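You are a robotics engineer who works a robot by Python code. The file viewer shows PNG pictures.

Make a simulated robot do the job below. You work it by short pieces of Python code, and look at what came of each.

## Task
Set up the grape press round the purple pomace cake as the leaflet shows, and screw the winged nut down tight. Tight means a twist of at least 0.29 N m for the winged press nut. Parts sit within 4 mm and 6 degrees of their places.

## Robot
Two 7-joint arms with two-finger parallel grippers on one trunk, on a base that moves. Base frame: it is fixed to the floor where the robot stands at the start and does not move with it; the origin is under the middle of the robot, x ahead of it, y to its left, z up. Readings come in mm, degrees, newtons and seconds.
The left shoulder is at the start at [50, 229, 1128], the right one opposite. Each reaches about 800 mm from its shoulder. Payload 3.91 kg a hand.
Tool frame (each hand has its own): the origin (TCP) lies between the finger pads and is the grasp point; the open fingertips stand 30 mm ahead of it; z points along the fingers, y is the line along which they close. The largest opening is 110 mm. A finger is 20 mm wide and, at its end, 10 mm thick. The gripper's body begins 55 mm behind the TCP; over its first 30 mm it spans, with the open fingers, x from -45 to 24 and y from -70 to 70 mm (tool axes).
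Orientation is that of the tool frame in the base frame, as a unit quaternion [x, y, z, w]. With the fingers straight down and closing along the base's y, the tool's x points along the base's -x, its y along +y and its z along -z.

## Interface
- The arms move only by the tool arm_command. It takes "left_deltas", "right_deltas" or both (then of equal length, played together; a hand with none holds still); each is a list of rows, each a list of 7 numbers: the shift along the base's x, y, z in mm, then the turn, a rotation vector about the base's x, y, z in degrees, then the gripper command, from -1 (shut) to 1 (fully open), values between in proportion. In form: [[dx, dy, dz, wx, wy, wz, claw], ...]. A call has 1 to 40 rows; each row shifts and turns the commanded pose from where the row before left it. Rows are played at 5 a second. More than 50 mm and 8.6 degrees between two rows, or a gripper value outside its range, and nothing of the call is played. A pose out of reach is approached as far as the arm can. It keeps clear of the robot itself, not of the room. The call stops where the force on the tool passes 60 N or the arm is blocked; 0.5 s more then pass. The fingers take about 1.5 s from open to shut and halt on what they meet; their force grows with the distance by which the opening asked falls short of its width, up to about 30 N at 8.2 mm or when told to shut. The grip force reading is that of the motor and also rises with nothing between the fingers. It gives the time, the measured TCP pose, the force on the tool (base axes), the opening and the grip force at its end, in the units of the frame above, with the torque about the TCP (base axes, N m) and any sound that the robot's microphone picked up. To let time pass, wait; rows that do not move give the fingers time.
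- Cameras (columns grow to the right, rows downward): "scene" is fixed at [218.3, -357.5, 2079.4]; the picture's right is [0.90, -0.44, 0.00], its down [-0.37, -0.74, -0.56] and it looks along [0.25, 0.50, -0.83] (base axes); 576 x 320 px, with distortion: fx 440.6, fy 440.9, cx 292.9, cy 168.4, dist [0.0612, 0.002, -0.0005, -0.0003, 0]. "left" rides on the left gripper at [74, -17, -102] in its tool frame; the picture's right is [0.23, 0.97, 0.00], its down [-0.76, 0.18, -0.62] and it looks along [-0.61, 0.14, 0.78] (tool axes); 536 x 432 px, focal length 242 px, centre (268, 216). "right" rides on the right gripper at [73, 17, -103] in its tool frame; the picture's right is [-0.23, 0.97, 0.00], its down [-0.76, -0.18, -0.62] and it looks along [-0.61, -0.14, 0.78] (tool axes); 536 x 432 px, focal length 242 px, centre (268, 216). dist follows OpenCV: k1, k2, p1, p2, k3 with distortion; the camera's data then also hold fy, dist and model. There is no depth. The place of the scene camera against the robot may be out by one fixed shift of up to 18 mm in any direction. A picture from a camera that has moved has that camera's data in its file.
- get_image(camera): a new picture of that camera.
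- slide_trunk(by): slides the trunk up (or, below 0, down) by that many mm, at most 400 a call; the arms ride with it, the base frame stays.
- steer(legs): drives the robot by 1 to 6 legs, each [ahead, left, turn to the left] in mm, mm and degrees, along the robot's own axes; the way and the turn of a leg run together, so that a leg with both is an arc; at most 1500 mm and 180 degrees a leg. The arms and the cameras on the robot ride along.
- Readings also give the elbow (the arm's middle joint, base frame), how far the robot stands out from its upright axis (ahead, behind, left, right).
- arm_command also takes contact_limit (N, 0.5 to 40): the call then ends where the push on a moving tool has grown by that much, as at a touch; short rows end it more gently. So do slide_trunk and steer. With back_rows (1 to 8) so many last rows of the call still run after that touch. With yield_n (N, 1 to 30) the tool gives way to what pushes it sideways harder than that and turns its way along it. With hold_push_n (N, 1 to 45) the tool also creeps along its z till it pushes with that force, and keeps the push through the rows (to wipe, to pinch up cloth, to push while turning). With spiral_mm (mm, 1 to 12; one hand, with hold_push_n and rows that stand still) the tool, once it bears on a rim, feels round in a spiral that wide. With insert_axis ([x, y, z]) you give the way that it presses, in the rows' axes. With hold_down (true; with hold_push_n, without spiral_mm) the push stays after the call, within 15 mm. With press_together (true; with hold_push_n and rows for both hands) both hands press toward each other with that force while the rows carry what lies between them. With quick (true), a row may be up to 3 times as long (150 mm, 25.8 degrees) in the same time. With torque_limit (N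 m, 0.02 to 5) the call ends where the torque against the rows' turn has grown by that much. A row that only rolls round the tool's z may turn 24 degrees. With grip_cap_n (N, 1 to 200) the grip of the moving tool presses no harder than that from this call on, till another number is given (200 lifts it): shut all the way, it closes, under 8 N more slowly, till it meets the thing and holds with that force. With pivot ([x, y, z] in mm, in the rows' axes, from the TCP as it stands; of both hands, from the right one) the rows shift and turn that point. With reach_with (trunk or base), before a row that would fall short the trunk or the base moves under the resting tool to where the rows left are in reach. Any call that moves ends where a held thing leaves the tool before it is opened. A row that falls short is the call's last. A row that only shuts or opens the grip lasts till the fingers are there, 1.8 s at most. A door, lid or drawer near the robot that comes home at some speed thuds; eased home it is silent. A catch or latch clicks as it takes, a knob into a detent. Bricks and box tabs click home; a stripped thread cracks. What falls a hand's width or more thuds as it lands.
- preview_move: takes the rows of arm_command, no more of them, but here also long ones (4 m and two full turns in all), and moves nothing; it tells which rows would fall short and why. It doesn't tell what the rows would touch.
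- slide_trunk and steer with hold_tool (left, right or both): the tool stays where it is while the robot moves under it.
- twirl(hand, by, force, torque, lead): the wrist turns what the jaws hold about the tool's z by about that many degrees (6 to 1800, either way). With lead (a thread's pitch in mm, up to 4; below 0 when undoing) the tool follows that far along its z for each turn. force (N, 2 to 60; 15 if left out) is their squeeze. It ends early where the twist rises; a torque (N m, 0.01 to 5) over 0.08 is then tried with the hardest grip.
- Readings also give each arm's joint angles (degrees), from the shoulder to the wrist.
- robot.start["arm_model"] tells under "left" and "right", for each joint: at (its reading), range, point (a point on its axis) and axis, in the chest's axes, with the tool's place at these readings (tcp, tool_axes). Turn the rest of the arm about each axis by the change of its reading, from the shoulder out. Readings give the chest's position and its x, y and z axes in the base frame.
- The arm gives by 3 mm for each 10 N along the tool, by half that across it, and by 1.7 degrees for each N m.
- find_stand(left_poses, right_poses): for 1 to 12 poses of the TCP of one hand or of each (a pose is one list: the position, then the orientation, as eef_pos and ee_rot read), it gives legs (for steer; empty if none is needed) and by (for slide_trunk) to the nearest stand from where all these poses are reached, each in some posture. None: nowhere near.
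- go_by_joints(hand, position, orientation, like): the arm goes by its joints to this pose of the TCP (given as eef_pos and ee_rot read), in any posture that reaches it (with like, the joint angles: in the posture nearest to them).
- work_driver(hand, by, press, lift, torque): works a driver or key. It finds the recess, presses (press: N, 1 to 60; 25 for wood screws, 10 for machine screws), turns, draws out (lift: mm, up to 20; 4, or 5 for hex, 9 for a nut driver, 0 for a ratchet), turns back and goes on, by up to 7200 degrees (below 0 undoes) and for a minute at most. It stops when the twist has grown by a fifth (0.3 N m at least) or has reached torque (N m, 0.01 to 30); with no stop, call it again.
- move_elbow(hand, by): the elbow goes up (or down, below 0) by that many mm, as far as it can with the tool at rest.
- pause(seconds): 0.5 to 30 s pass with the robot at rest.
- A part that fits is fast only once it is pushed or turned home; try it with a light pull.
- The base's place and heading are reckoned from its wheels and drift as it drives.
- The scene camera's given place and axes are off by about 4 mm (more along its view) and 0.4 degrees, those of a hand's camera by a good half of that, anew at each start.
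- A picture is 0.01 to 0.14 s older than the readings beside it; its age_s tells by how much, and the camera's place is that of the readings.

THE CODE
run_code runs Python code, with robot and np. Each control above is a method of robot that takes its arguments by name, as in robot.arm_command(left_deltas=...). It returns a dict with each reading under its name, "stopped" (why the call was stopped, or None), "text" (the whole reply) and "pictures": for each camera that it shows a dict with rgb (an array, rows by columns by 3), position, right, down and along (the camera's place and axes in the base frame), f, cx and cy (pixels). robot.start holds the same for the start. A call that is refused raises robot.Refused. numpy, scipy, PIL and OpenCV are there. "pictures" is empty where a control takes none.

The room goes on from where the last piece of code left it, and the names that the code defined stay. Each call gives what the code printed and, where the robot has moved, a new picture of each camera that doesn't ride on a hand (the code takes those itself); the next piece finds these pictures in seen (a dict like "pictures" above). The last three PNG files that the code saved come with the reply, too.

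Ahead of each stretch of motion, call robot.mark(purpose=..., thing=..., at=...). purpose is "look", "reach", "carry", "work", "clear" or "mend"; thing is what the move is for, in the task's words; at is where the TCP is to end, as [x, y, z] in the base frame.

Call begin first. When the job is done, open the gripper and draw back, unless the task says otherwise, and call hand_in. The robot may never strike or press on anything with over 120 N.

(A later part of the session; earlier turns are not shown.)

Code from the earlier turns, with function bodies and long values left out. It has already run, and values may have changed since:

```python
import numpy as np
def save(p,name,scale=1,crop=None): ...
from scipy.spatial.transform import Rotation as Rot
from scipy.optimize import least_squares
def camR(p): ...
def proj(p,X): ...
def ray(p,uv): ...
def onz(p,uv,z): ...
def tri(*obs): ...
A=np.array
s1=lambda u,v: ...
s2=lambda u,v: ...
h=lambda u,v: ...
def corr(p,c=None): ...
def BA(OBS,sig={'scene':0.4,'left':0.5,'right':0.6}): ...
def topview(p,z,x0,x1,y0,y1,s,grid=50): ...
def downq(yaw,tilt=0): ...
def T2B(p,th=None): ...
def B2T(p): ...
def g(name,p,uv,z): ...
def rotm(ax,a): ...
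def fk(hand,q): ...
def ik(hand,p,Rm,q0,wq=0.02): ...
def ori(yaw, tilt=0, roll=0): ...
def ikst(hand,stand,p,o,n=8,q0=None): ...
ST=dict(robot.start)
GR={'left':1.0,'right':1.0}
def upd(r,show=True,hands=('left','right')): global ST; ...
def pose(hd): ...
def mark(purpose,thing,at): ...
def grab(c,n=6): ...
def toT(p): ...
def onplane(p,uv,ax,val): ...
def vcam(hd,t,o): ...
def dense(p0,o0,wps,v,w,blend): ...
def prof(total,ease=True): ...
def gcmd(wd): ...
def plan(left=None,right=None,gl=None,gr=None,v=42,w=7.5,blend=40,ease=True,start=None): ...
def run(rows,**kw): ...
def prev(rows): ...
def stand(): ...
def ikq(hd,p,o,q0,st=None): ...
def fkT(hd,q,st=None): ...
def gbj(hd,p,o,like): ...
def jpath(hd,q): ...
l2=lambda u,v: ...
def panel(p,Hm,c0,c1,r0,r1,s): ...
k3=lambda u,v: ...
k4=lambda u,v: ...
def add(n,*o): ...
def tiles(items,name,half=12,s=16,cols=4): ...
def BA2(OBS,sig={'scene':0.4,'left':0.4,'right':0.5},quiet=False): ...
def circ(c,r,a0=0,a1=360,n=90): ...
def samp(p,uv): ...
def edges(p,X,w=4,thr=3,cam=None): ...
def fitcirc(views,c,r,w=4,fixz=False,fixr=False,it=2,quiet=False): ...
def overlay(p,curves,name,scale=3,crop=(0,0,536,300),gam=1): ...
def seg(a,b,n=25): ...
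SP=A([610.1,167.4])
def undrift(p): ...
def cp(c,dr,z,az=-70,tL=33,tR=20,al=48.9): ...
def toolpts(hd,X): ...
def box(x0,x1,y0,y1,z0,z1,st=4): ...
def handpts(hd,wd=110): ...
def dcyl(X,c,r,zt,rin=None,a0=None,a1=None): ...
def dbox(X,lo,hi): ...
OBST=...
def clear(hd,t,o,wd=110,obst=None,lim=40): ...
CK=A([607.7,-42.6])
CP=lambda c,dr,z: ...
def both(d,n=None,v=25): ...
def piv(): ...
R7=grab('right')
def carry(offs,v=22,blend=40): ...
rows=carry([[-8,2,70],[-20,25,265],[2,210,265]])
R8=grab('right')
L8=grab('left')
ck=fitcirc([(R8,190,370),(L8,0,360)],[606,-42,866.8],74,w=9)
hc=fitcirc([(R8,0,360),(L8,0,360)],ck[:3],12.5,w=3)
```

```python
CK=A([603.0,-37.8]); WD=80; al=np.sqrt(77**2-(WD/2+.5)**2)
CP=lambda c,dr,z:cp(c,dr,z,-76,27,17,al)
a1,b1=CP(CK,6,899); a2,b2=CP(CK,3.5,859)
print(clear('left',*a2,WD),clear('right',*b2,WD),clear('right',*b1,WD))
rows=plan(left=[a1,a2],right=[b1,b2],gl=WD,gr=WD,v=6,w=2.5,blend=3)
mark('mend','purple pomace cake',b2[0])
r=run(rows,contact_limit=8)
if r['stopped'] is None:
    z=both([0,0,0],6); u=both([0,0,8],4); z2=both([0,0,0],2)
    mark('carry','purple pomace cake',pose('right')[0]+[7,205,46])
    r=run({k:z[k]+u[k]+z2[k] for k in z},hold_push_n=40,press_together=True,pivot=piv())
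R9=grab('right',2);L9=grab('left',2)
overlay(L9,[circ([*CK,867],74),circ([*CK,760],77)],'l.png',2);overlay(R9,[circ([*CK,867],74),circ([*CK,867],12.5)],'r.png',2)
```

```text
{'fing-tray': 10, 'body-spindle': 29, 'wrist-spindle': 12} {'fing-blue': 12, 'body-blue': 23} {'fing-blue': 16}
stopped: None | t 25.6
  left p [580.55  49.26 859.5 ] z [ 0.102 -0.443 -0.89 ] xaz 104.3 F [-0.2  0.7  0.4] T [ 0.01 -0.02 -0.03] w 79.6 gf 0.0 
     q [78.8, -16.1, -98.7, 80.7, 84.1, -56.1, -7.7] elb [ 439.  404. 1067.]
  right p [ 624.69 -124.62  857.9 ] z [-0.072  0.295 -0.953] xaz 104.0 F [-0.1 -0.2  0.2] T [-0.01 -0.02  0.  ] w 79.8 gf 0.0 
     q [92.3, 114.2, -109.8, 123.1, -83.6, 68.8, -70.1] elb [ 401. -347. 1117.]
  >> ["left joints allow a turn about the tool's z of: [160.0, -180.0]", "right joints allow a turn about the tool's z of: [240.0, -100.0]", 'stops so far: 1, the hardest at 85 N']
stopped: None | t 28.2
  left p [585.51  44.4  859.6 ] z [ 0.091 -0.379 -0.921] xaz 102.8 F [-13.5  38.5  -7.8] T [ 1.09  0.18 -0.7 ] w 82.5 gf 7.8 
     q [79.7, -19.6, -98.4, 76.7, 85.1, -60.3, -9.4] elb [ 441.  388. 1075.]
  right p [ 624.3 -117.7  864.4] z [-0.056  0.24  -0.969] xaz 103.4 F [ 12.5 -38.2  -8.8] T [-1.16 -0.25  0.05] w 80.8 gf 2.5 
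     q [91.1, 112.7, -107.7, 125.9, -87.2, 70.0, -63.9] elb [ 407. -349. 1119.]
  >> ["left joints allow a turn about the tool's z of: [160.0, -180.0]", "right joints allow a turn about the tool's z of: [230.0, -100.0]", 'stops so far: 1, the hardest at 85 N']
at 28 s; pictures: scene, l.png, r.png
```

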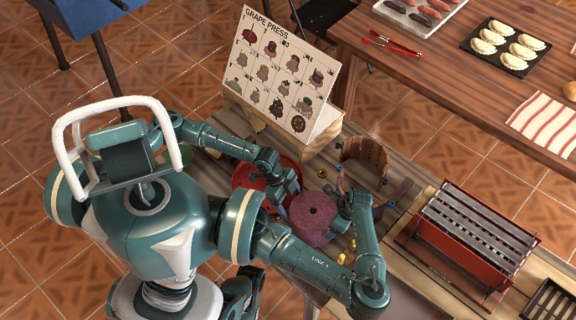

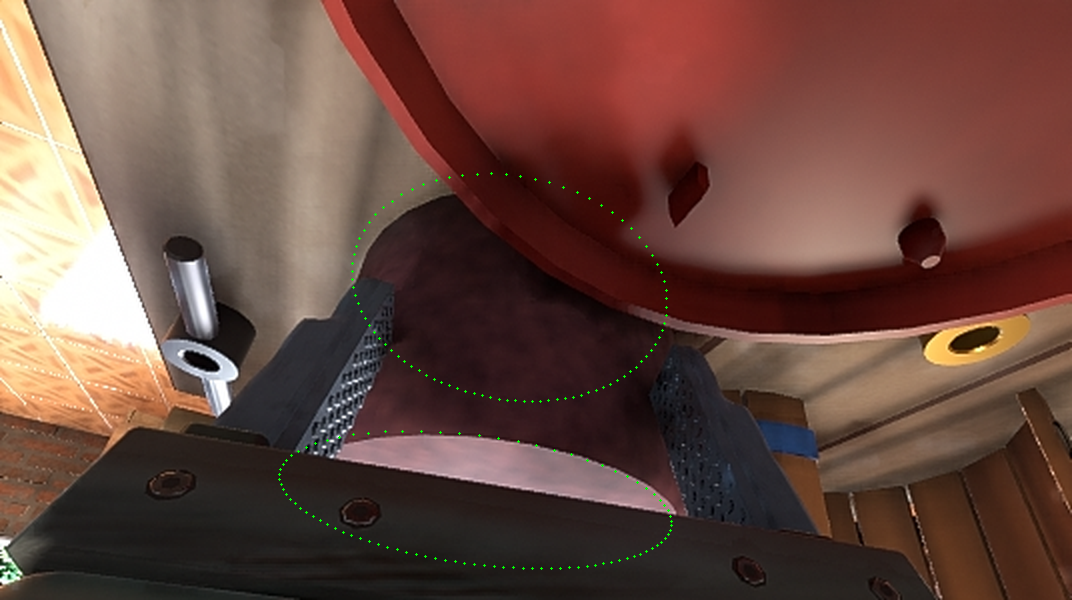

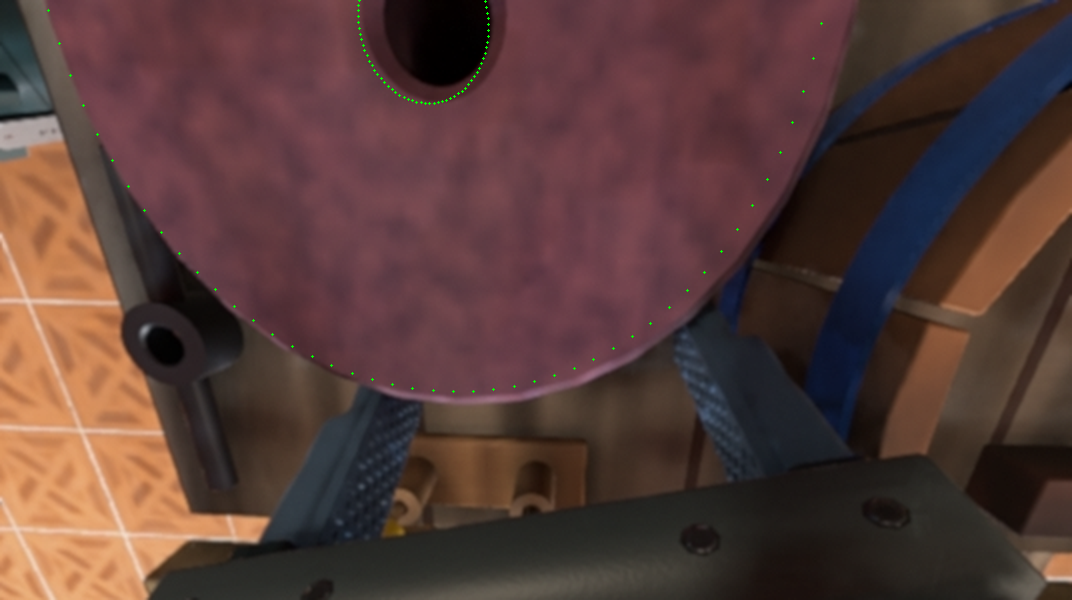

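```python
def fitrigid(views,x0,ws=(12,5,2),prior=None,quiet=False):
    # views: (picture, model curve Nx3); x = shift(3), rotvec deg(3)
    x=A(x0,float); prior=A(prior if prior is not None else [50,50,50,20,20,.01])
    T=lambda x,X:Rot.from_rotvec(np.radians(x[3:])).apply(X)+x[:3]
    for w in ws:
        E=[]
        for p,X in views:
            q=corr(p); uv=proj(q,T(x,X)); t=np.gradient(uv,axis=0); t/=np.linalg.norm(t,axis=1)[:,None]; nr=np.c_[t[:,1],-t[:,0]]
            e=edges(p,T(x,X),w if p['cam']!='scene' else min(w,3))
            if len(e):
                j=A([np.argmin(abs(((u-uv)*t).sum(1))+.01*np.linalg.norm(u-uv,axis=1)) for u in e]); E.append((q,X[j],nr[j],e))
        f=lambda y:np.concatenate([((proj(q,T(y,X))-e)*n).sum(1) for q,X,n,e in E]+[(y-x0)/prior])
        s=least_squares(f,x,loss='cauchy',f_scale=max(.7,w/5)); x=s.x
    if not quiet: print('pose',x,'n',len(s.fun)-6,'med px',np.median(abs(s.fun)).round(2))
    return x,(lambda X:T(x,X))
top=lambda a,b:circ([0,0,0],74,a,b,max(8,(b-a)//4))
S9=grab('scene',2)
x,Tf=fitrigid([(R9,top(200,365)),(R9,circ([0,0,0],13,200,365,25)),(L9,top(65,140)),(L9,circ([0,0,-107],77,115,175,20))],[605,-37,870,-3,0,0])
cur=[Tf(top(0,360)),Tf(circ([0,0,0],13)),Tf(circ([0,0,-107],77))]
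overlay(L9,cur,'l.png',2);overlay(R9,cur,'r.png',2);overlay(S9,cur,'s.png',9,(260,175,370,265))
for hd,xx in(('left',-9.4),('right',10.2)):
    y=ST[hd+'_grip_width']/2+.5;c=toolpts(hd,[[xx,-y,29.7],[xx,y,29.7]]); print(hd,c)
```

```text
pose [605.98 -35.69 872.16  -3.29  -0.62   0.  ] n 95 med px 0.32
left [[549.41  15.4  835.73]
 [630.82  33.98 836.1 ]]
right [[ 580.56 -110.43  838.09]
 [ 660.13  -91.47  838.18]]
at 28 s; pictures: l.png, r.png, s.png
```

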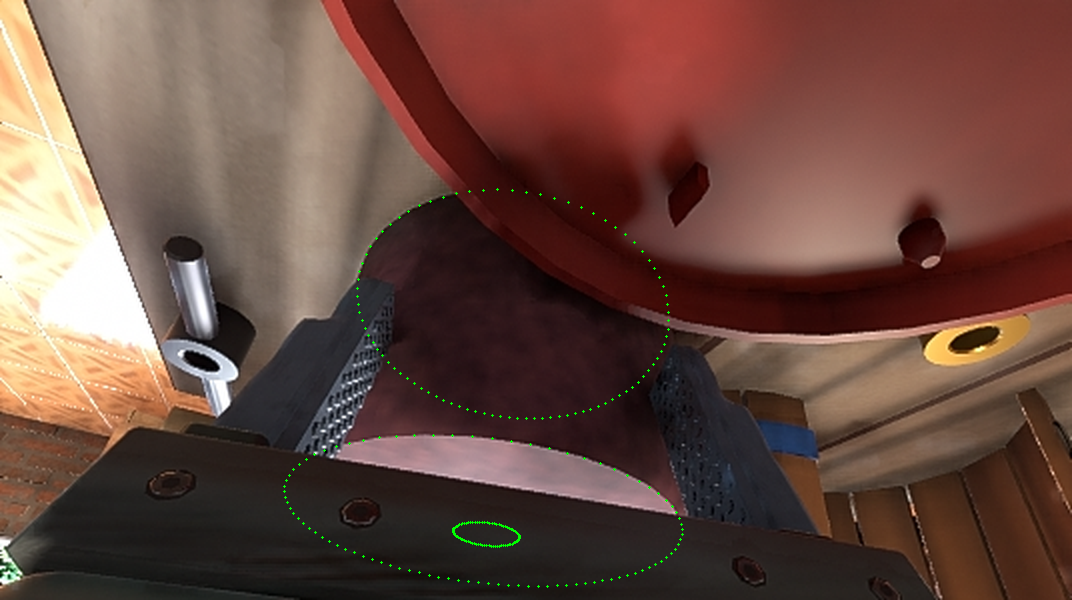

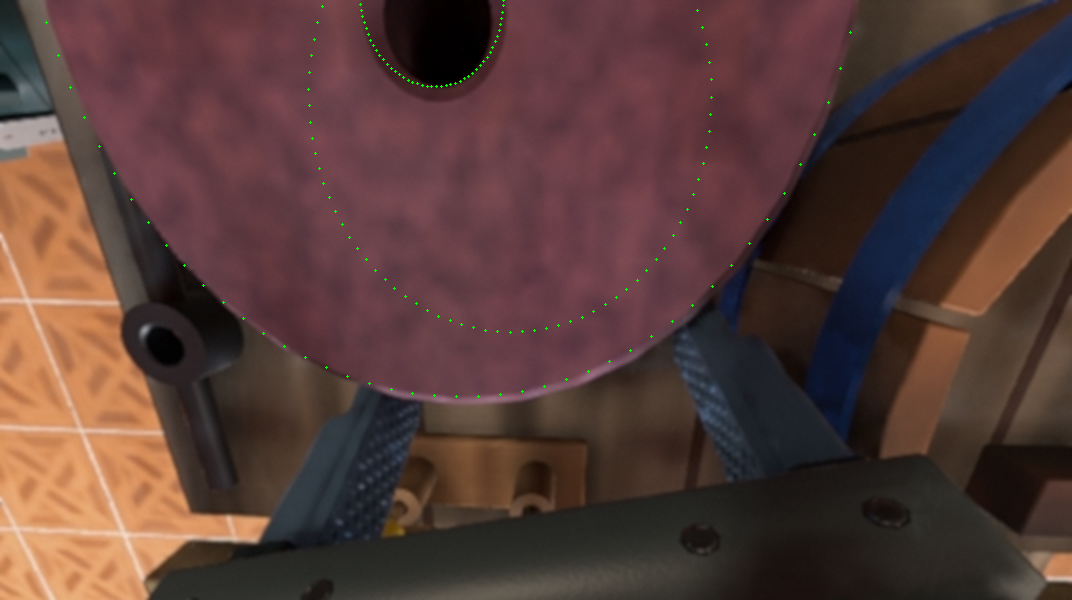

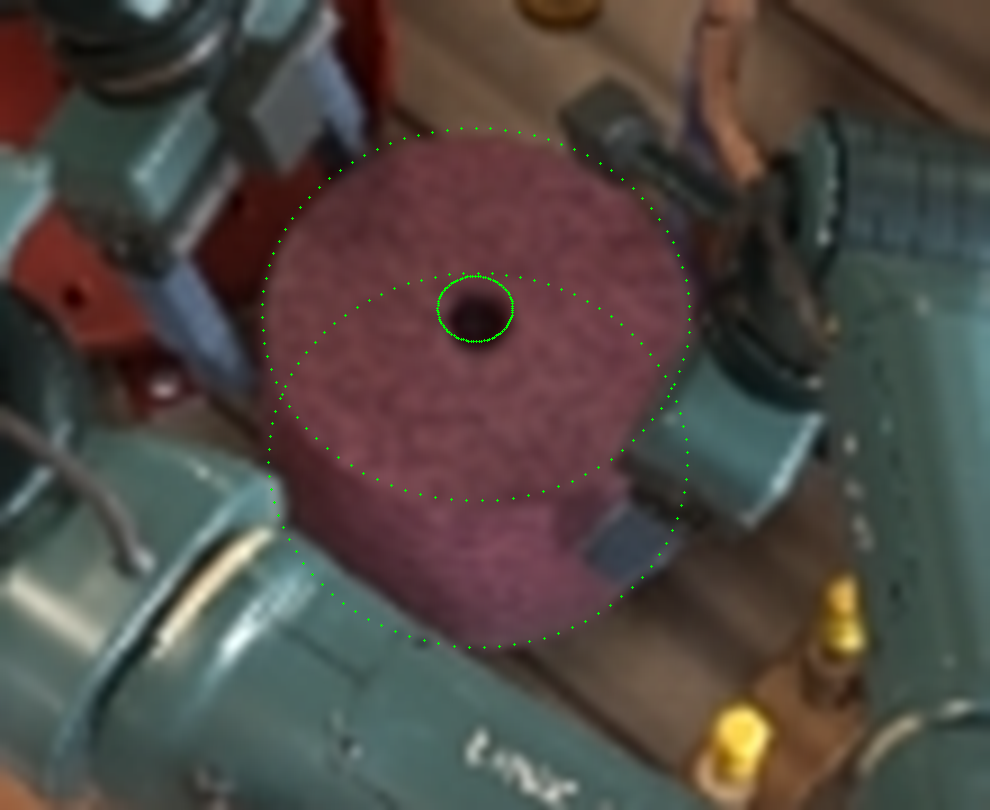

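```python
def both2(dl,dr,fr):
    return {hd+'_deltas':[[*map(float,T2B(A(d,float)*(fr[i+1]-fr[i]))),0,0,0,GR[hd]] for i in range(len(fr)-1)] for hd,d in(('left',dl),('right',dr))}
r=run(both2([-3,0,20],[-3,0,14],[0,0,.15,.45,.8,1,1,1]),hold_push_n=42,press_together=True,pivot=piv())
def cakefit(x0,show=True,ws=(8,4,2)):
    global Rk,Lk
    Rk=grab('right',2);Lk=grab('left',2)
    x,Tf=fitrigid([(Rk,circ([0,0,-3],77,200,365,40)),(Rk,circ([0,0,-3],10,200,365,25)),(Lk,top(65,140)),(Lk,circ([0,0,-107],77,115,175,20))],x0,ws)
    cur=[Tf(top(0,360)),Tf(circ([0,0,0],13)),Tf(circ([0,0,-107],77))]
    if show: overlay(Lk,cur,'l.png',2);overlay(Rk,cur,'r.png',2)
    cs=[]
    for hd,xx in(('left',-9.4),('right',10.2)):
        y=ST[hd+'_grip_width']/2+.5;cs.append(toolpts(hd,[[xx,-y,29.7],[xx,y,29.7]]))
    print(np.vstack(cs),'centre at tips',Tf([0,0,-33]),'bottom',Tf([0,0,-110]))
    return x,Tf
x,Tf=cakefit([603,-38,888,0,0,0])
```

```text
stopped: None | t 30.0
  left p [580.95  43.72 879.2 ] z [ 0.091 -0.379 -0.921] xaz 102.8 F [-13.9  39.7  -7.4] T [ 1.13  0.07 -0.78] w 82.7 gf 8.2 
     q [81.5, -19.3, -96.3, 78.5, 85.8, -62.1, -8.3] elb [ 444.  386. 1085.]
  right p [ 622.64 -118.12  876.8 ] z [-0.062  0.235 -0.97 ] xaz 103.2 F [ 13.7 -39.7 -11.8] T [-1.3  -0.13  0.1 ] w 80.9 gf 2.8 
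     q [91.1, 113.7, -105.1, 127.1, -86.2, 72.8, -63.2] elb [ 406. -350. 1122.]
  >> ["left joints allow a turn about the tool's z of: [160.0, -180.0]", "right joints allow a turn about the tool's z of: [230.0, -100.0]", 'stops so far: 1, the hardest at 85 N']
pose [602.83 -40.58 885.     1.42   0.84   0.  ] n 99 med px 0.26
[[ 544.75   14.71  855.33]
 [ 626.35   33.33  855.7 ]
 [ 578.69 -110.91  850.73]
 [ 658.39  -92.08  850.22]] centre at tips [602.35 -39.76 852.02] bottom [601.22 -37.85 775.05]
at 30 s; pictures: scene, l.png, r.png
```

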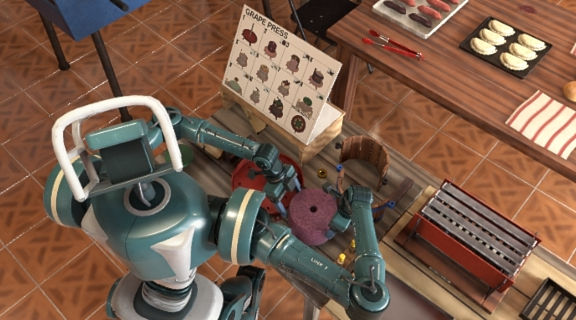

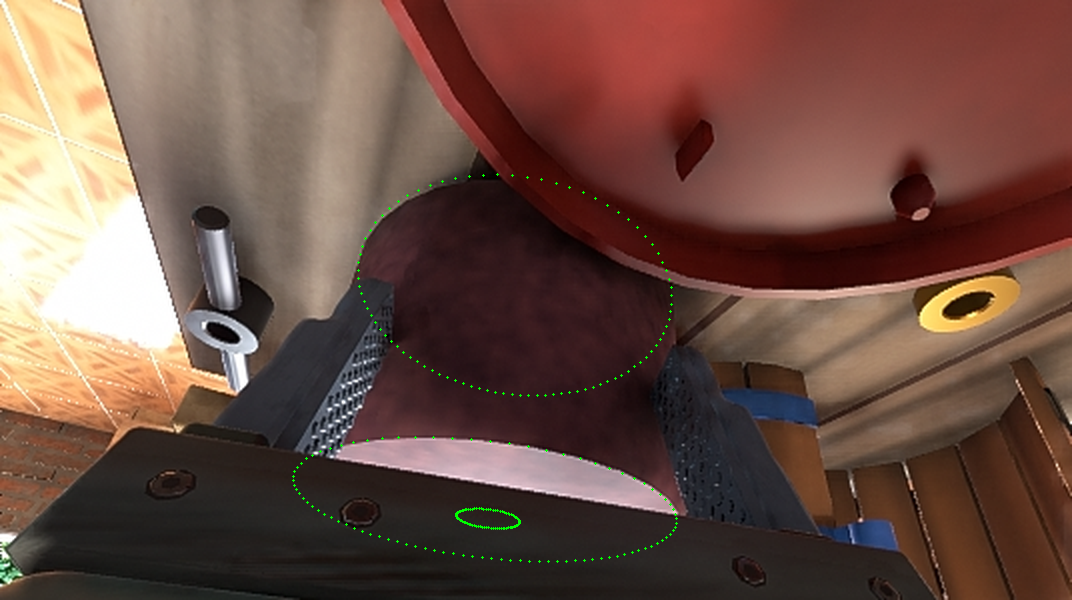

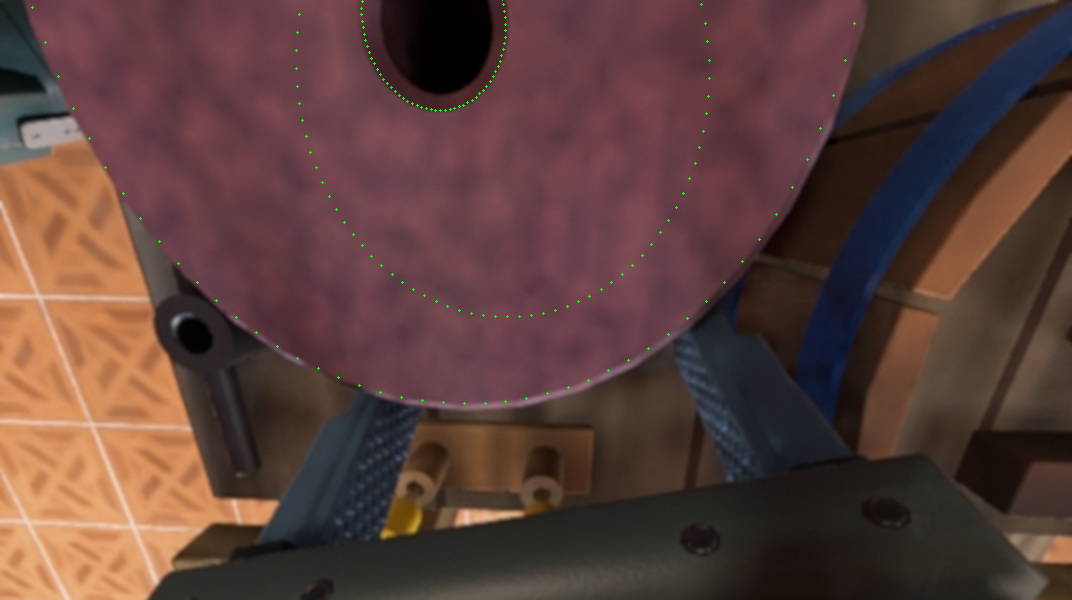

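```python
c_now=A([602.2,-39.2]); dd=SP-c_now
rows=carry([[-6,2,52],[-10,35,150],[-5,62,252],[dd[0],dd[1],252]],v=13,blend=35); prev(rows)
p0=pose('left')[0]
for t,o in list(zip(*plan.tr['left']))[::2]:
    d=t-p0; cb=circ([*(c_now+d[:2]),775+d[2]],77)
    print(t.round(),clear('left',t,o,83,lim=30),round(OBST['spindle'](cb)),round(OBST['tray'](cb)),ikq('left',t+[3,-10,0],o,ST['left_joint angles'])[:2])
```

```text
33 rows; every row is in reach
[581.  44. 879.] {'fing-tray': 30} 122 8 (array([ 74., -20., -90.,  77.,  77., -69.,  -9.]), np.float64(2.9))
[579.  44. 894.] {} 121 7 (array([ 77., -20., -90.,  78.,  80., -69.,  -8.]), np.float64(2.2))
[576.  46. 920.] {} 120 6 (array([ 82., -20., -90.,  80.,  85., -68.,  -7.]), np.float64(0.5))
[575.  51. 944.] {} 115 22 (array([ 88., -19., -90.,  81.,  90., -68.,  -6.]), np.float64(0.0))
[573.  58. 969.] {} 108 47 (array([ 90., -18., -87.,  83.,  92., -70.,  -6.]), np.float64(0.0))
[572.  66. 993.] {} 100 71 (array([ 92., -16., -85.,  84.,  94., -72.,  -6.]), np.float64(0.0))
[ 572.   74. 1017.] {} 92 95 (array([ 94., -15., -82.,  84.,  96., -74.,  -6.]), np.float64(0.0))
[ 572.   82. 1041.] {} 85 119 (array([ 97., -14., -80.,  84.,  98., -77.,  -7.]), np.float64(0.0))
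[ 573.   88. 1066.] {} 78 144 (array([ 99., -14., -77.,  83., 100., -79.,  -7.]), np.float64(0.0))
[ 574.   95. 1090.] {} 71 168 (array([101., -13., -75.,  82., 102., -81.,  -8.]), np.float64(0.0))
[ 575.  104. 1114.] {} 62 192 (array([103., -13., -72.,  80., 104., -84.,  -9.]), np.float64(0.0))
[ 578.  124. 1129.] {} 47 207 (array([104., -10., -71.,  80., 106., -85., -11.]), np.float64(0.0))
[ 580.  149. 1131.] {} 29 209 (array([104.,  -6., -71.,  82., 107., -86., -13.]), np.float64(0.0))
[ 582.  174. 1131.] {} 24 209 (array([103.,  -3., -71.,  84., 107., -87., -15.]), np.float64(0.0))
[ 584.  200. 1131.] {} 30 209 (array([102.,   1., -71.,  85., 108., -88., -17.]), np.float64(0.0))
[ 587.  225. 1131.] {} 50 209 (array([102.,   4., -71.,  85., 109., -89., -20.]), np.float64(0.0))
[ 588.  246. 1131.] {} 69 209 (array([101.,   7., -71.,  86., 109., -89., -22.]), np.float64(0.0))
at 30 s; pictures: scene
```

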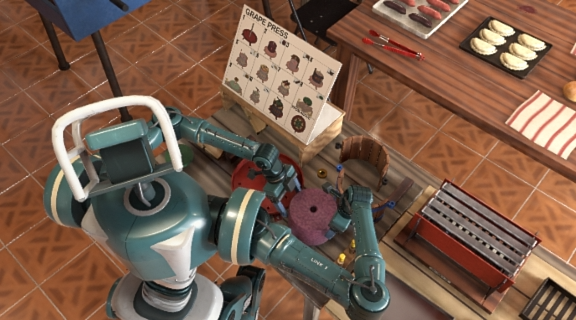

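```python
rows=carry([[-6,0,55],[-10,35,150],[-5,62,252],[dd[0],dd[1],252]],v=13,blend=30)
mark('carry','purple pomace cake',pose('right')[0]+[dd[0],dd[1],28])
r=run(rows,hold_push_n=42,press_together=True,pivot=piv())
x,Tf=cakefit([*SP,885+252,0,0,0])
Sk=grab('scene',2);overlay(Sk,[Tf(top(0,360)),Tf(circ([0,0,0],13,n=20)),Tf(circ([0,0,-107],77))],'s.png',7,(200,80,360,220))
```

```text
stopped: None | t 37.0
  left p [ 589.27  252.29 1136.9 ] z [ 0.101 -0.408 -0.907] xaz 104.2 F [-7.4 23.3 -7.8] T [ 0.76 -0.02 -0.19] w 82.1 gf 6.0 
     q [96.0, 8.0, -63.7, 87.3, 104.6, -94.1, -20.3] elb [ 395.  530. 1171.]
  right p [ 629.7   88.9 1126. ] z [-0.07   0.251 -0.965] xaz 103.0 F [  7.1 -23.1 -11.8] T [-0.85  0.   -0.09] w 81.9 gf 5.2 
     q [99.9, 66.4, -63.9, 118.3, -62.9, 103.7, -14.2] elb [ 610. -217. 1162.]
  >> ["left joints allow a turn about the tool's z of: [150.0, -220.0]", "right joints allow a turn about the tool's z of: [190.0, -160.0]", 'stops so far: 1, the hardest at 85 N']
pose [ 610.77  168.55 1132.11   -0.17    1.83    0.  ] n 102 med px 0.28
[[ 554.07  221.76 1113.97]
 [ 634.65  242.06 1113.83]
 [ 585.05   96.55 1100.46]
 [ 665.78  115.38 1099.51]] centre at tips [ 609.72  168.45 1099.13] bottom [ 607.26  168.23 1022.17]
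at 37 s; pictures: scene, l.png, r.png, s.png
```

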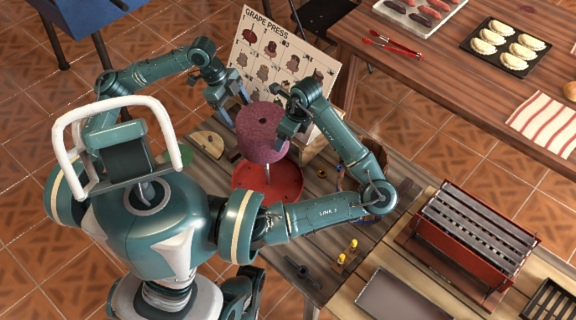

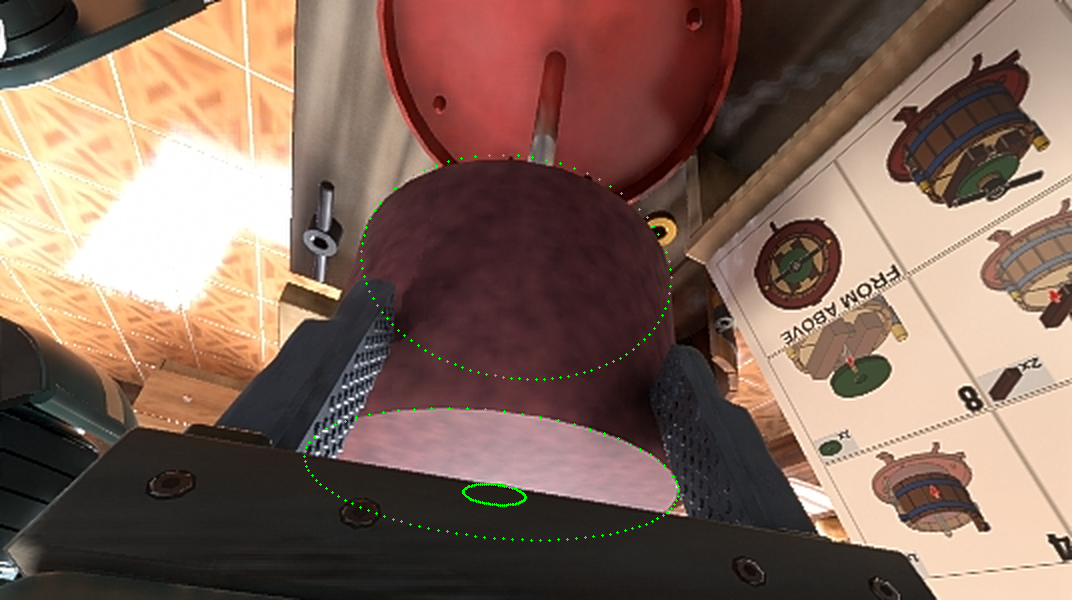

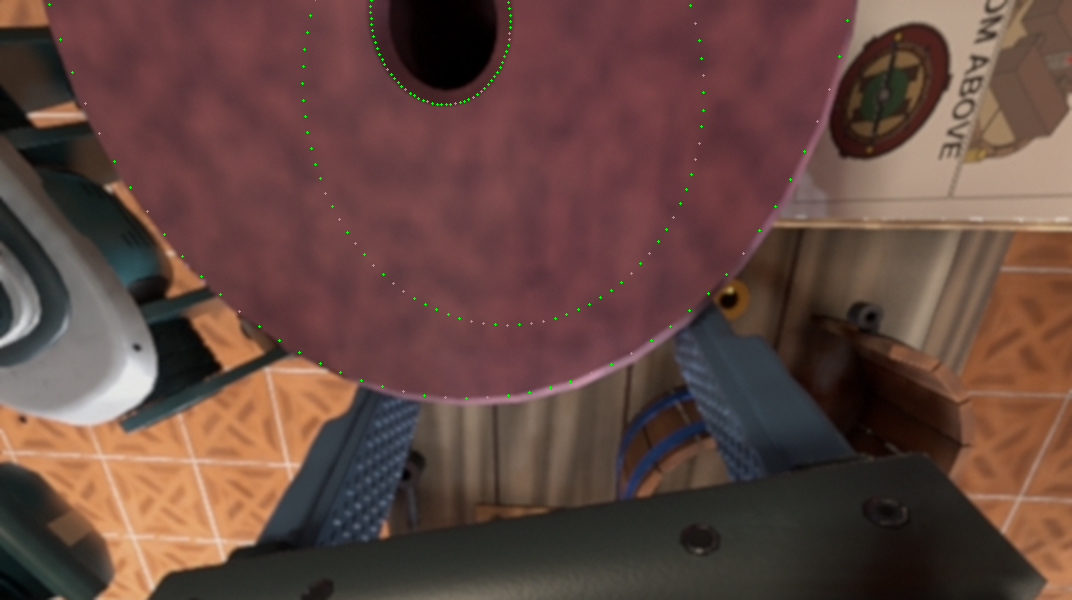

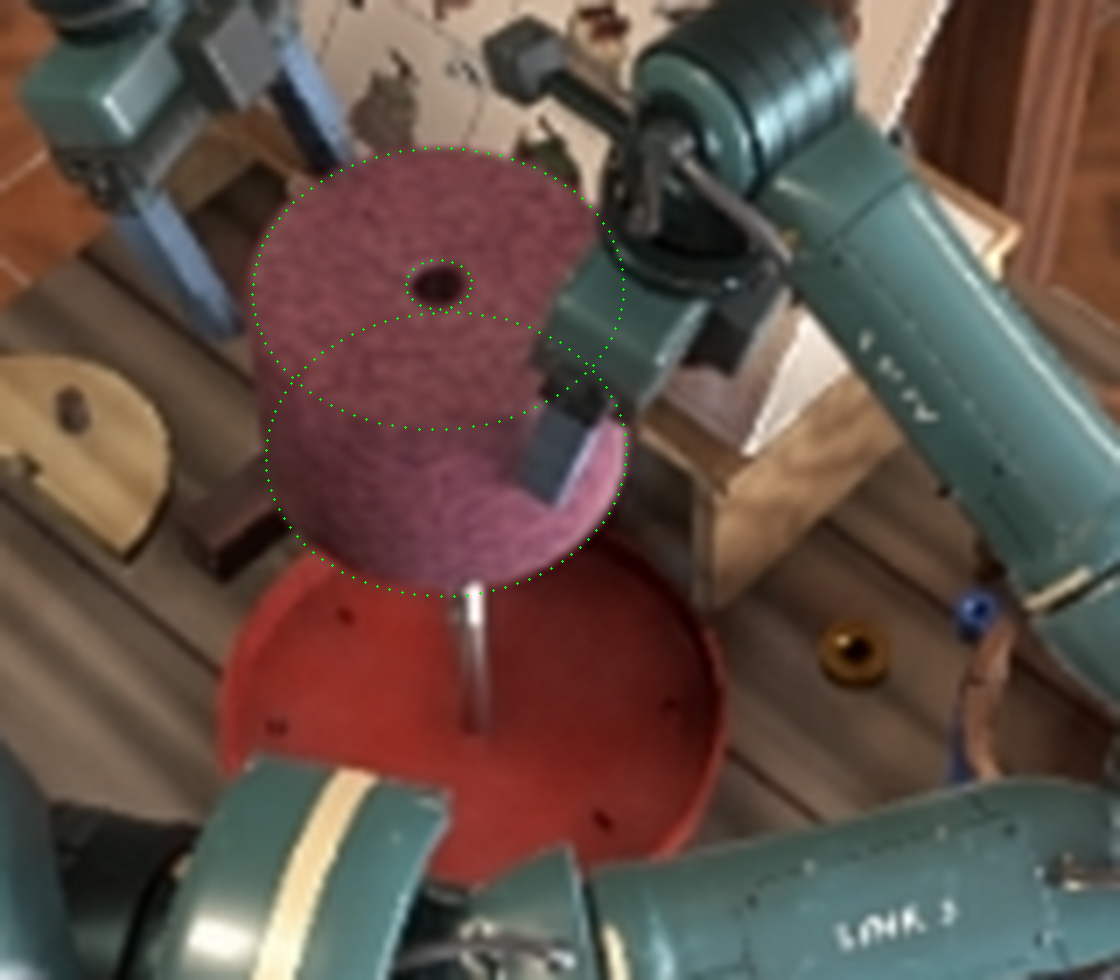

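```python
for Hh in (107,104):
    x,Tf=fitrigid([(Rk,circ([0,0,-3],77,200,365,40)),(Rk,circ([0,0,-3],10,200,365,25)),(Lk,top(20,140)),(Lk,circ([0,0,-Hh],77,35,175,40)),(Sk,circ([0,0,-Hh],77,150,300,20)),(Sk,circ([0,0,-3],77,-10,130,20))],x,(4,2))
    print(Tf([0,0,-33]),Tf([0,0,-110]))
overlay(Lk,[Tf(top(0,360)),Tf(circ([0,0,-104],77)),circ([*SP,803],8,n=16),seg([*SP,803],[*SP,1003])],'l.png',4,(130,0,400,260))
```

```text
pose [ 610.8   168.54 1132.17   -0.24    1.91    0.  ] n 171 med px 0.41
[ 609.7   168.4  1099.19] [ 607.14  168.08 1022.24]
pose [ 610.76  168.54 1131.99   -0.09    2.08    0.  ] n 174 med px 0.2
[ 609.57  168.49 1099.01] [ 606.77  168.38 1022.06]
at 37 s; pictures: l.png
```

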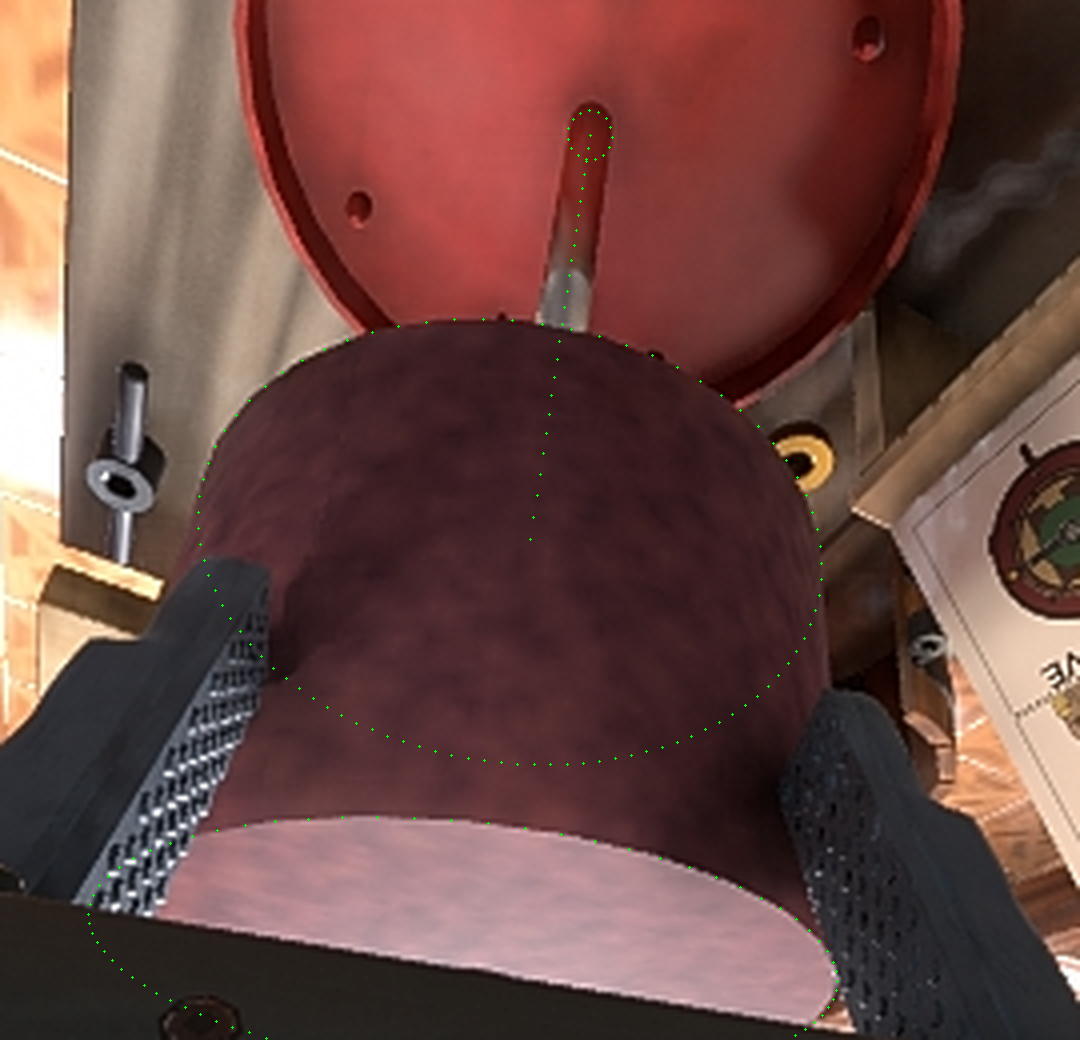

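```python
def both3(d,w,fr):
    return {hd+'_deltas':[[*map(float,T2B(A(d,float)*(fr[i+1]-fr[i]))),*map(float,T2B(A(w,float)*(fr[i+1]-fr[i]))),GR[hd]] for i in range(len(fr)-1)] for hd in('left','right')}
def cakefit(x0,show=True,ws=(8,4,2)):
    global Rk,Lk,Sk
    Rk=grab('right',1);Lk=grab('left',1)
    x,Tf=fitrigid([(Rk,circ([0,0,-3],77,200,365,40)),(Rk,circ([0,0,-3],10,200,365,25)),(Lk,top(20,140)),(Lk,circ([0,0,-104],77,35,175,40))],x0,ws)
    cur=[Tf(top(0,360)),Tf(circ([0,0,0],13)),Tf(circ([0,0,-104],77)),seg([*SP,803],[*SP,1003])]
    if show: overlay(Lk,cur,'l.png',2);overlay(Rk,cur,'r.png',2)
    cs=[]
    for hd,xx in(('left',-9.4),('right',10.2)):
        y=ST[hd+'_grip_width']/2+.5;cs.append(toolpts(hd,[[xx,-y,29.7],[xx,y,29.7]]))
    print(np.vstack(cs),'centre at tips',Tf([0,0,-33]),'bottom',Tf([0,0,-107]))
    return x,Tf
r=run(both3([0.2,-1,-14],[0,-2,0],[0,0,0,.15,.45,.8,1,1,1]),hold_push_n=42,press_together=True,pivot=piv())
x,Tf=cakefit([*SP,1118,0,0,0])
```

```text
stopped: None | t 38.8
  left p [ 586.75  250.81 1120.8 ] z [ 0.124 -0.396 -0.91 ] xaz 103.0 F [-12.3  40.1  -5. ] T [ 1.07  0.16 -0.41] w 82.7 gf 7.6 
     q [94.6, 8.7, -64.6, 89.9, 102.3, -92.6, -20.1] elb [ 393.  530. 1162.]
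  right p [ 629.66   88.81 1113.2 ] z [-0.03   0.229 -0.973] xaz 103.6 F [ 12.6 -40.3 -13.1] T [-1.27 -0.19 -0.02] w 81.9 gf 5.3 
     q [98.9, 66.8, -64.5, 120.8, -65.9, 103.0, -13.8] elb [ 609. -219. 1160.]
  >> ["left joints allow a turn about the tool's z of: [150.0, -220.0]", "right joints allow a turn about the tool's z of: [190.0, -160.0]", 'stops so far: 1, the hardest at 85 N']
pose [ 610.44  168.23 1119.34    0.54   -0.58    0.  ] n 133 med px 0.67
[[ 551.74  220.73 1096.47]
 [ 633.    240.67 1098.89]
 [ 586.09   95.72 1085.66]
 [ 666.75  114.79 1087.63]] centre at tips [ 610.77  168.54 1086.34] bottom [ 611.52  169.23 1012.35]
at 39 s; pictures: scene, l.png, r.png
```

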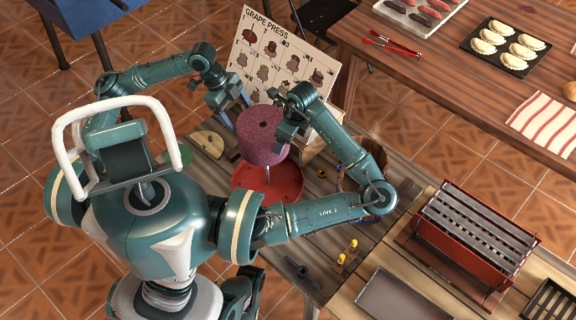

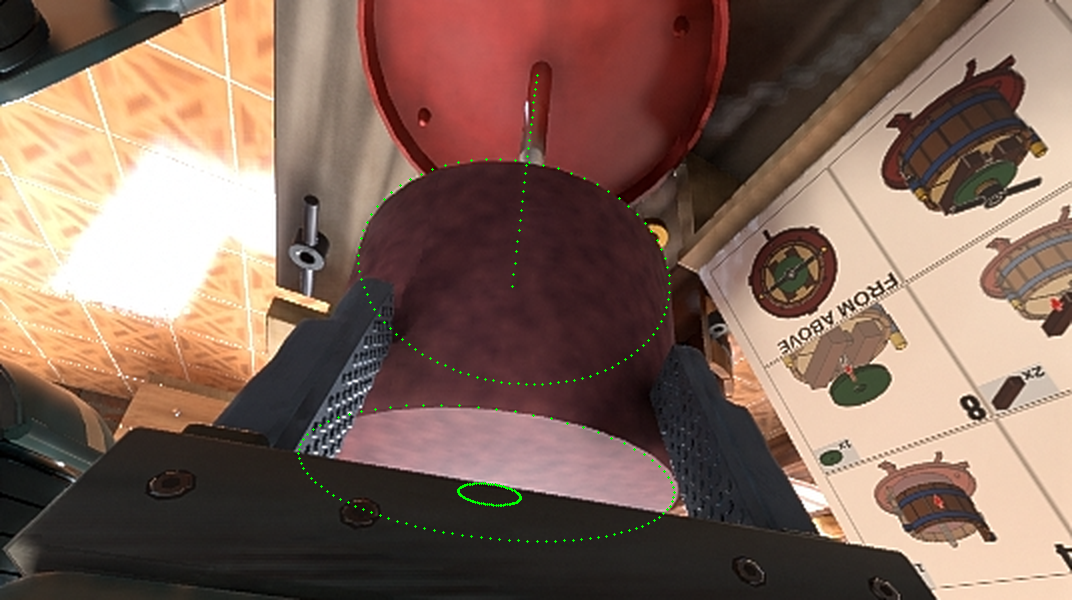

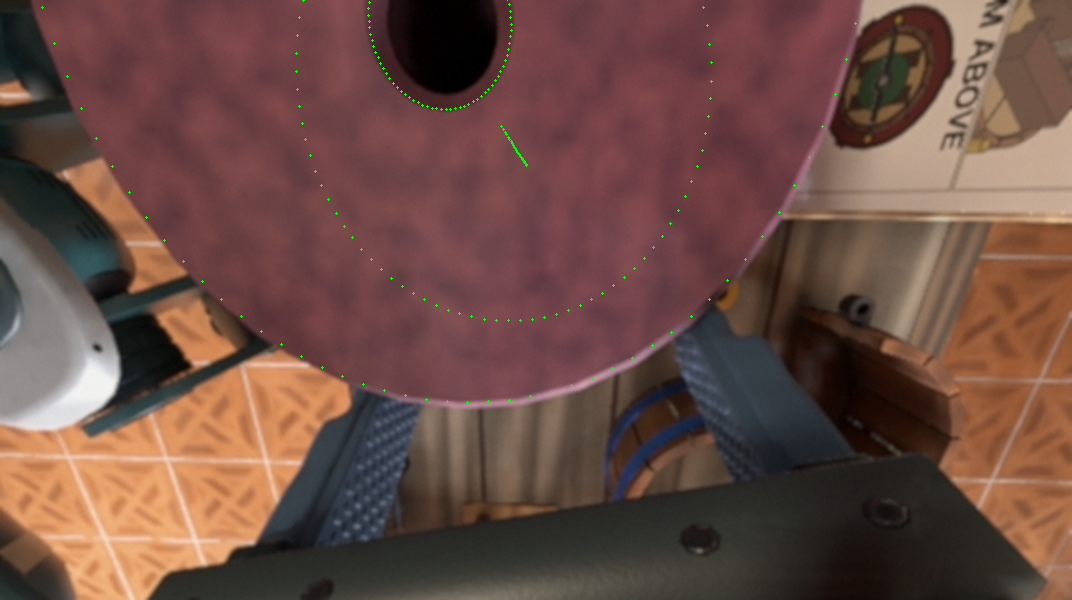

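```python
a=both3([-0.8,-1.2,-5],[0,0,0],[0,.4,1]); b=both3([0,0,-60],[0,0,0],np.r_[0,np.cumsum([4,4,5,7,10,10,10,7,3])]/60)
r=run({k:a[k]+b[k] for k in a},hold_push_n=42,press_together=True,pivot=piv())
x,Tf=cakefit([*SP,1119-65,0,0,0])
```

```text
stopped: None | t 41.5
  left p [ 588.53  248.5  1057.1 ] z [ 0.123 -0.395 -0.91 ] xaz 103.1 F [-13.1  40.4  -6. ] T [ 1.11  0.14 -0.39] w 82.7 gf 7.6 
     q [87.6, 10.9, -68.7, 95.4, 96.5, -87.6, -20.1] elb [ 386.  543. 1122.]
  right p [ 628.12   87.91 1047.9 ] z [-0.032  0.233 -0.972] xaz 103.7 F [ 12.5 -39.7 -12.4] T [-1.31 -0.15 -0.09] w 81.9 gf 5.6 
     q [90.2, 71.4, -67.6, 127.1, -73.3, 94.5, -16.3] elb [ 597. -240. 1138.]
  >> ["left joints allow a turn about the tool's z of: [150.0, -190.0]", "right joints allow a turn about the tool's z of: [190.0, -150.0]", 'stops so far: 1, the hardest at 85 N']
pose [ 610.28  166.63 1053.7     0.26    0.23   -0.  ] n 133 med px 0.21
[[ 553.48  218.46 1032.77]
 [ 634.74  238.38 1035.11]
 [ 584.52   94.86 1020.43]
 [ 665.14  114.07 1022.41]] centre at tips [ 610.15  166.77 1020.71] bottom [609.86 167.1  946.71]
at 42 s; pictures: scene, l.png, r.png
```

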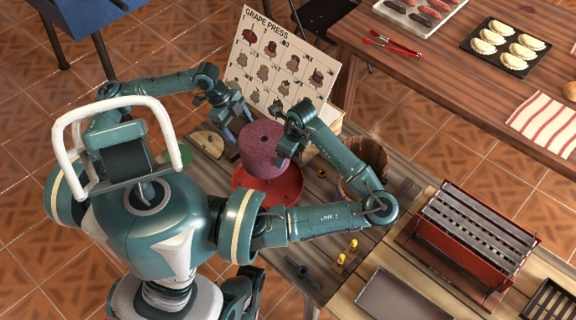

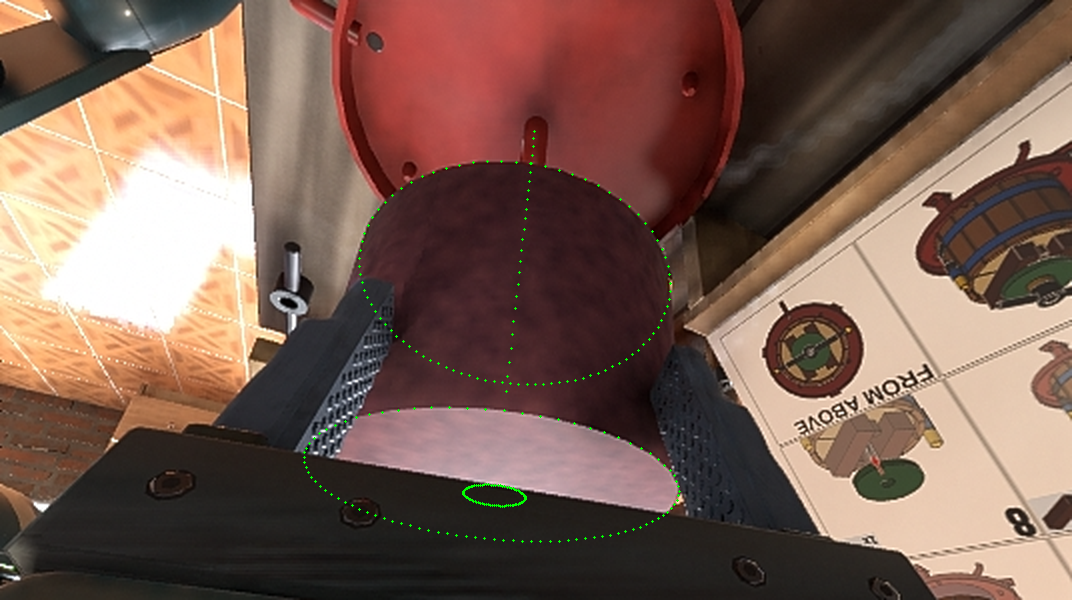

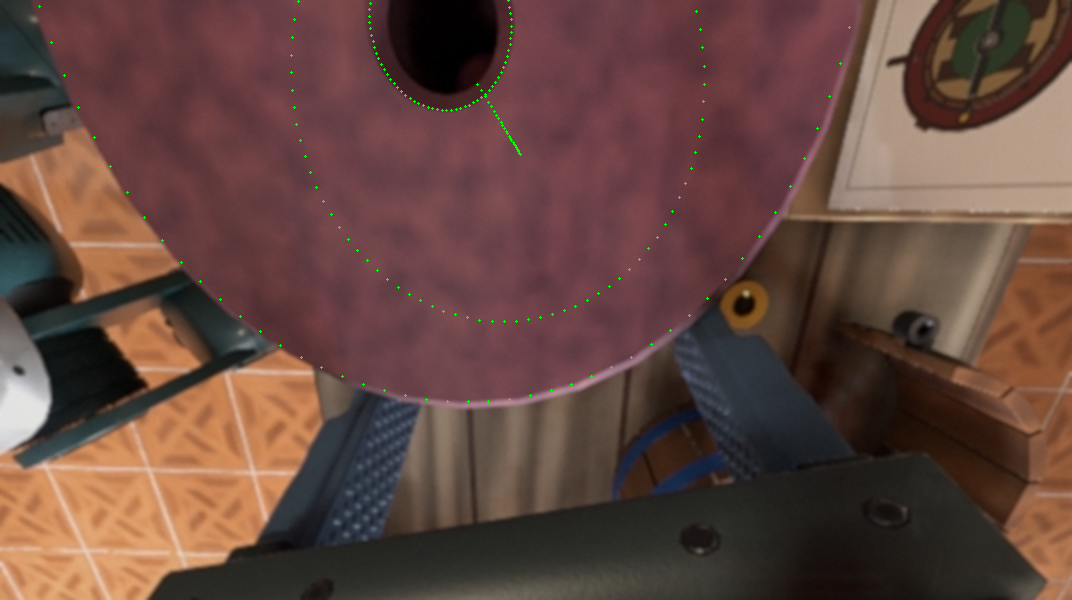

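```python
st=A([4,8]+[11]*10+[9,6,4,3,2,2]); print(st.sum())
r=run(both3([0,0,-st.sum()],[0,0,0],np.r_[0,np.cumsum(st)]/st.sum()),hold_push_n=42,press_together=True,pivot=piv())
x,Tf=cakefit([*SP,1053.7-147,0,0,0])
```

```text
148
stopped: None | t 45.4
  left p [589.43 249.43 910.3 ] z [ 0.129 -0.39  -0.912] xaz 103.1 F [-12.   41.1   1.1] T [ 0.94  0.15 -0.46] w 83.0 gf 8.4 
     q [72.8, 13.5, -78.8, 97.8, 82.3, -76.0, -24.4] elb [ 368.  548. 1044.]
  right p [627.87  87.26 902.1 ] z [-0.026  0.227 -0.973] xaz 103.7 F [ 13.4 -41.8  -6.9] T [-1.31 -0.18 -0.04] w 81.7 gf 5.3 
     q [70.6, 74.5, -77.9, 130.5, -95.3, 75.2, -19.5] elb [ 584. -249. 1099.]
  >> ["left joints allow a turn about the tool's z of: [140.0, -200.0]", "right joints allow a turn about the tool's z of: [190.0, -150.0]", 'stops so far: 1, the hardest at 85 N']
pose [610.09 166.46 906.37   0.18  -0.11  -0.  ] n 129 med px 0.26
[[554.48 219.36 885.63]
 [635.95 239.61 888.53]
 [584.51  94.09 874.37]
 [664.93 113.22 876.64]] centre at tips [610.16 166.57 873.37] bottom [610.31 166.8  799.37]
at 45 s; pictures: scene, l.png, r.png
```

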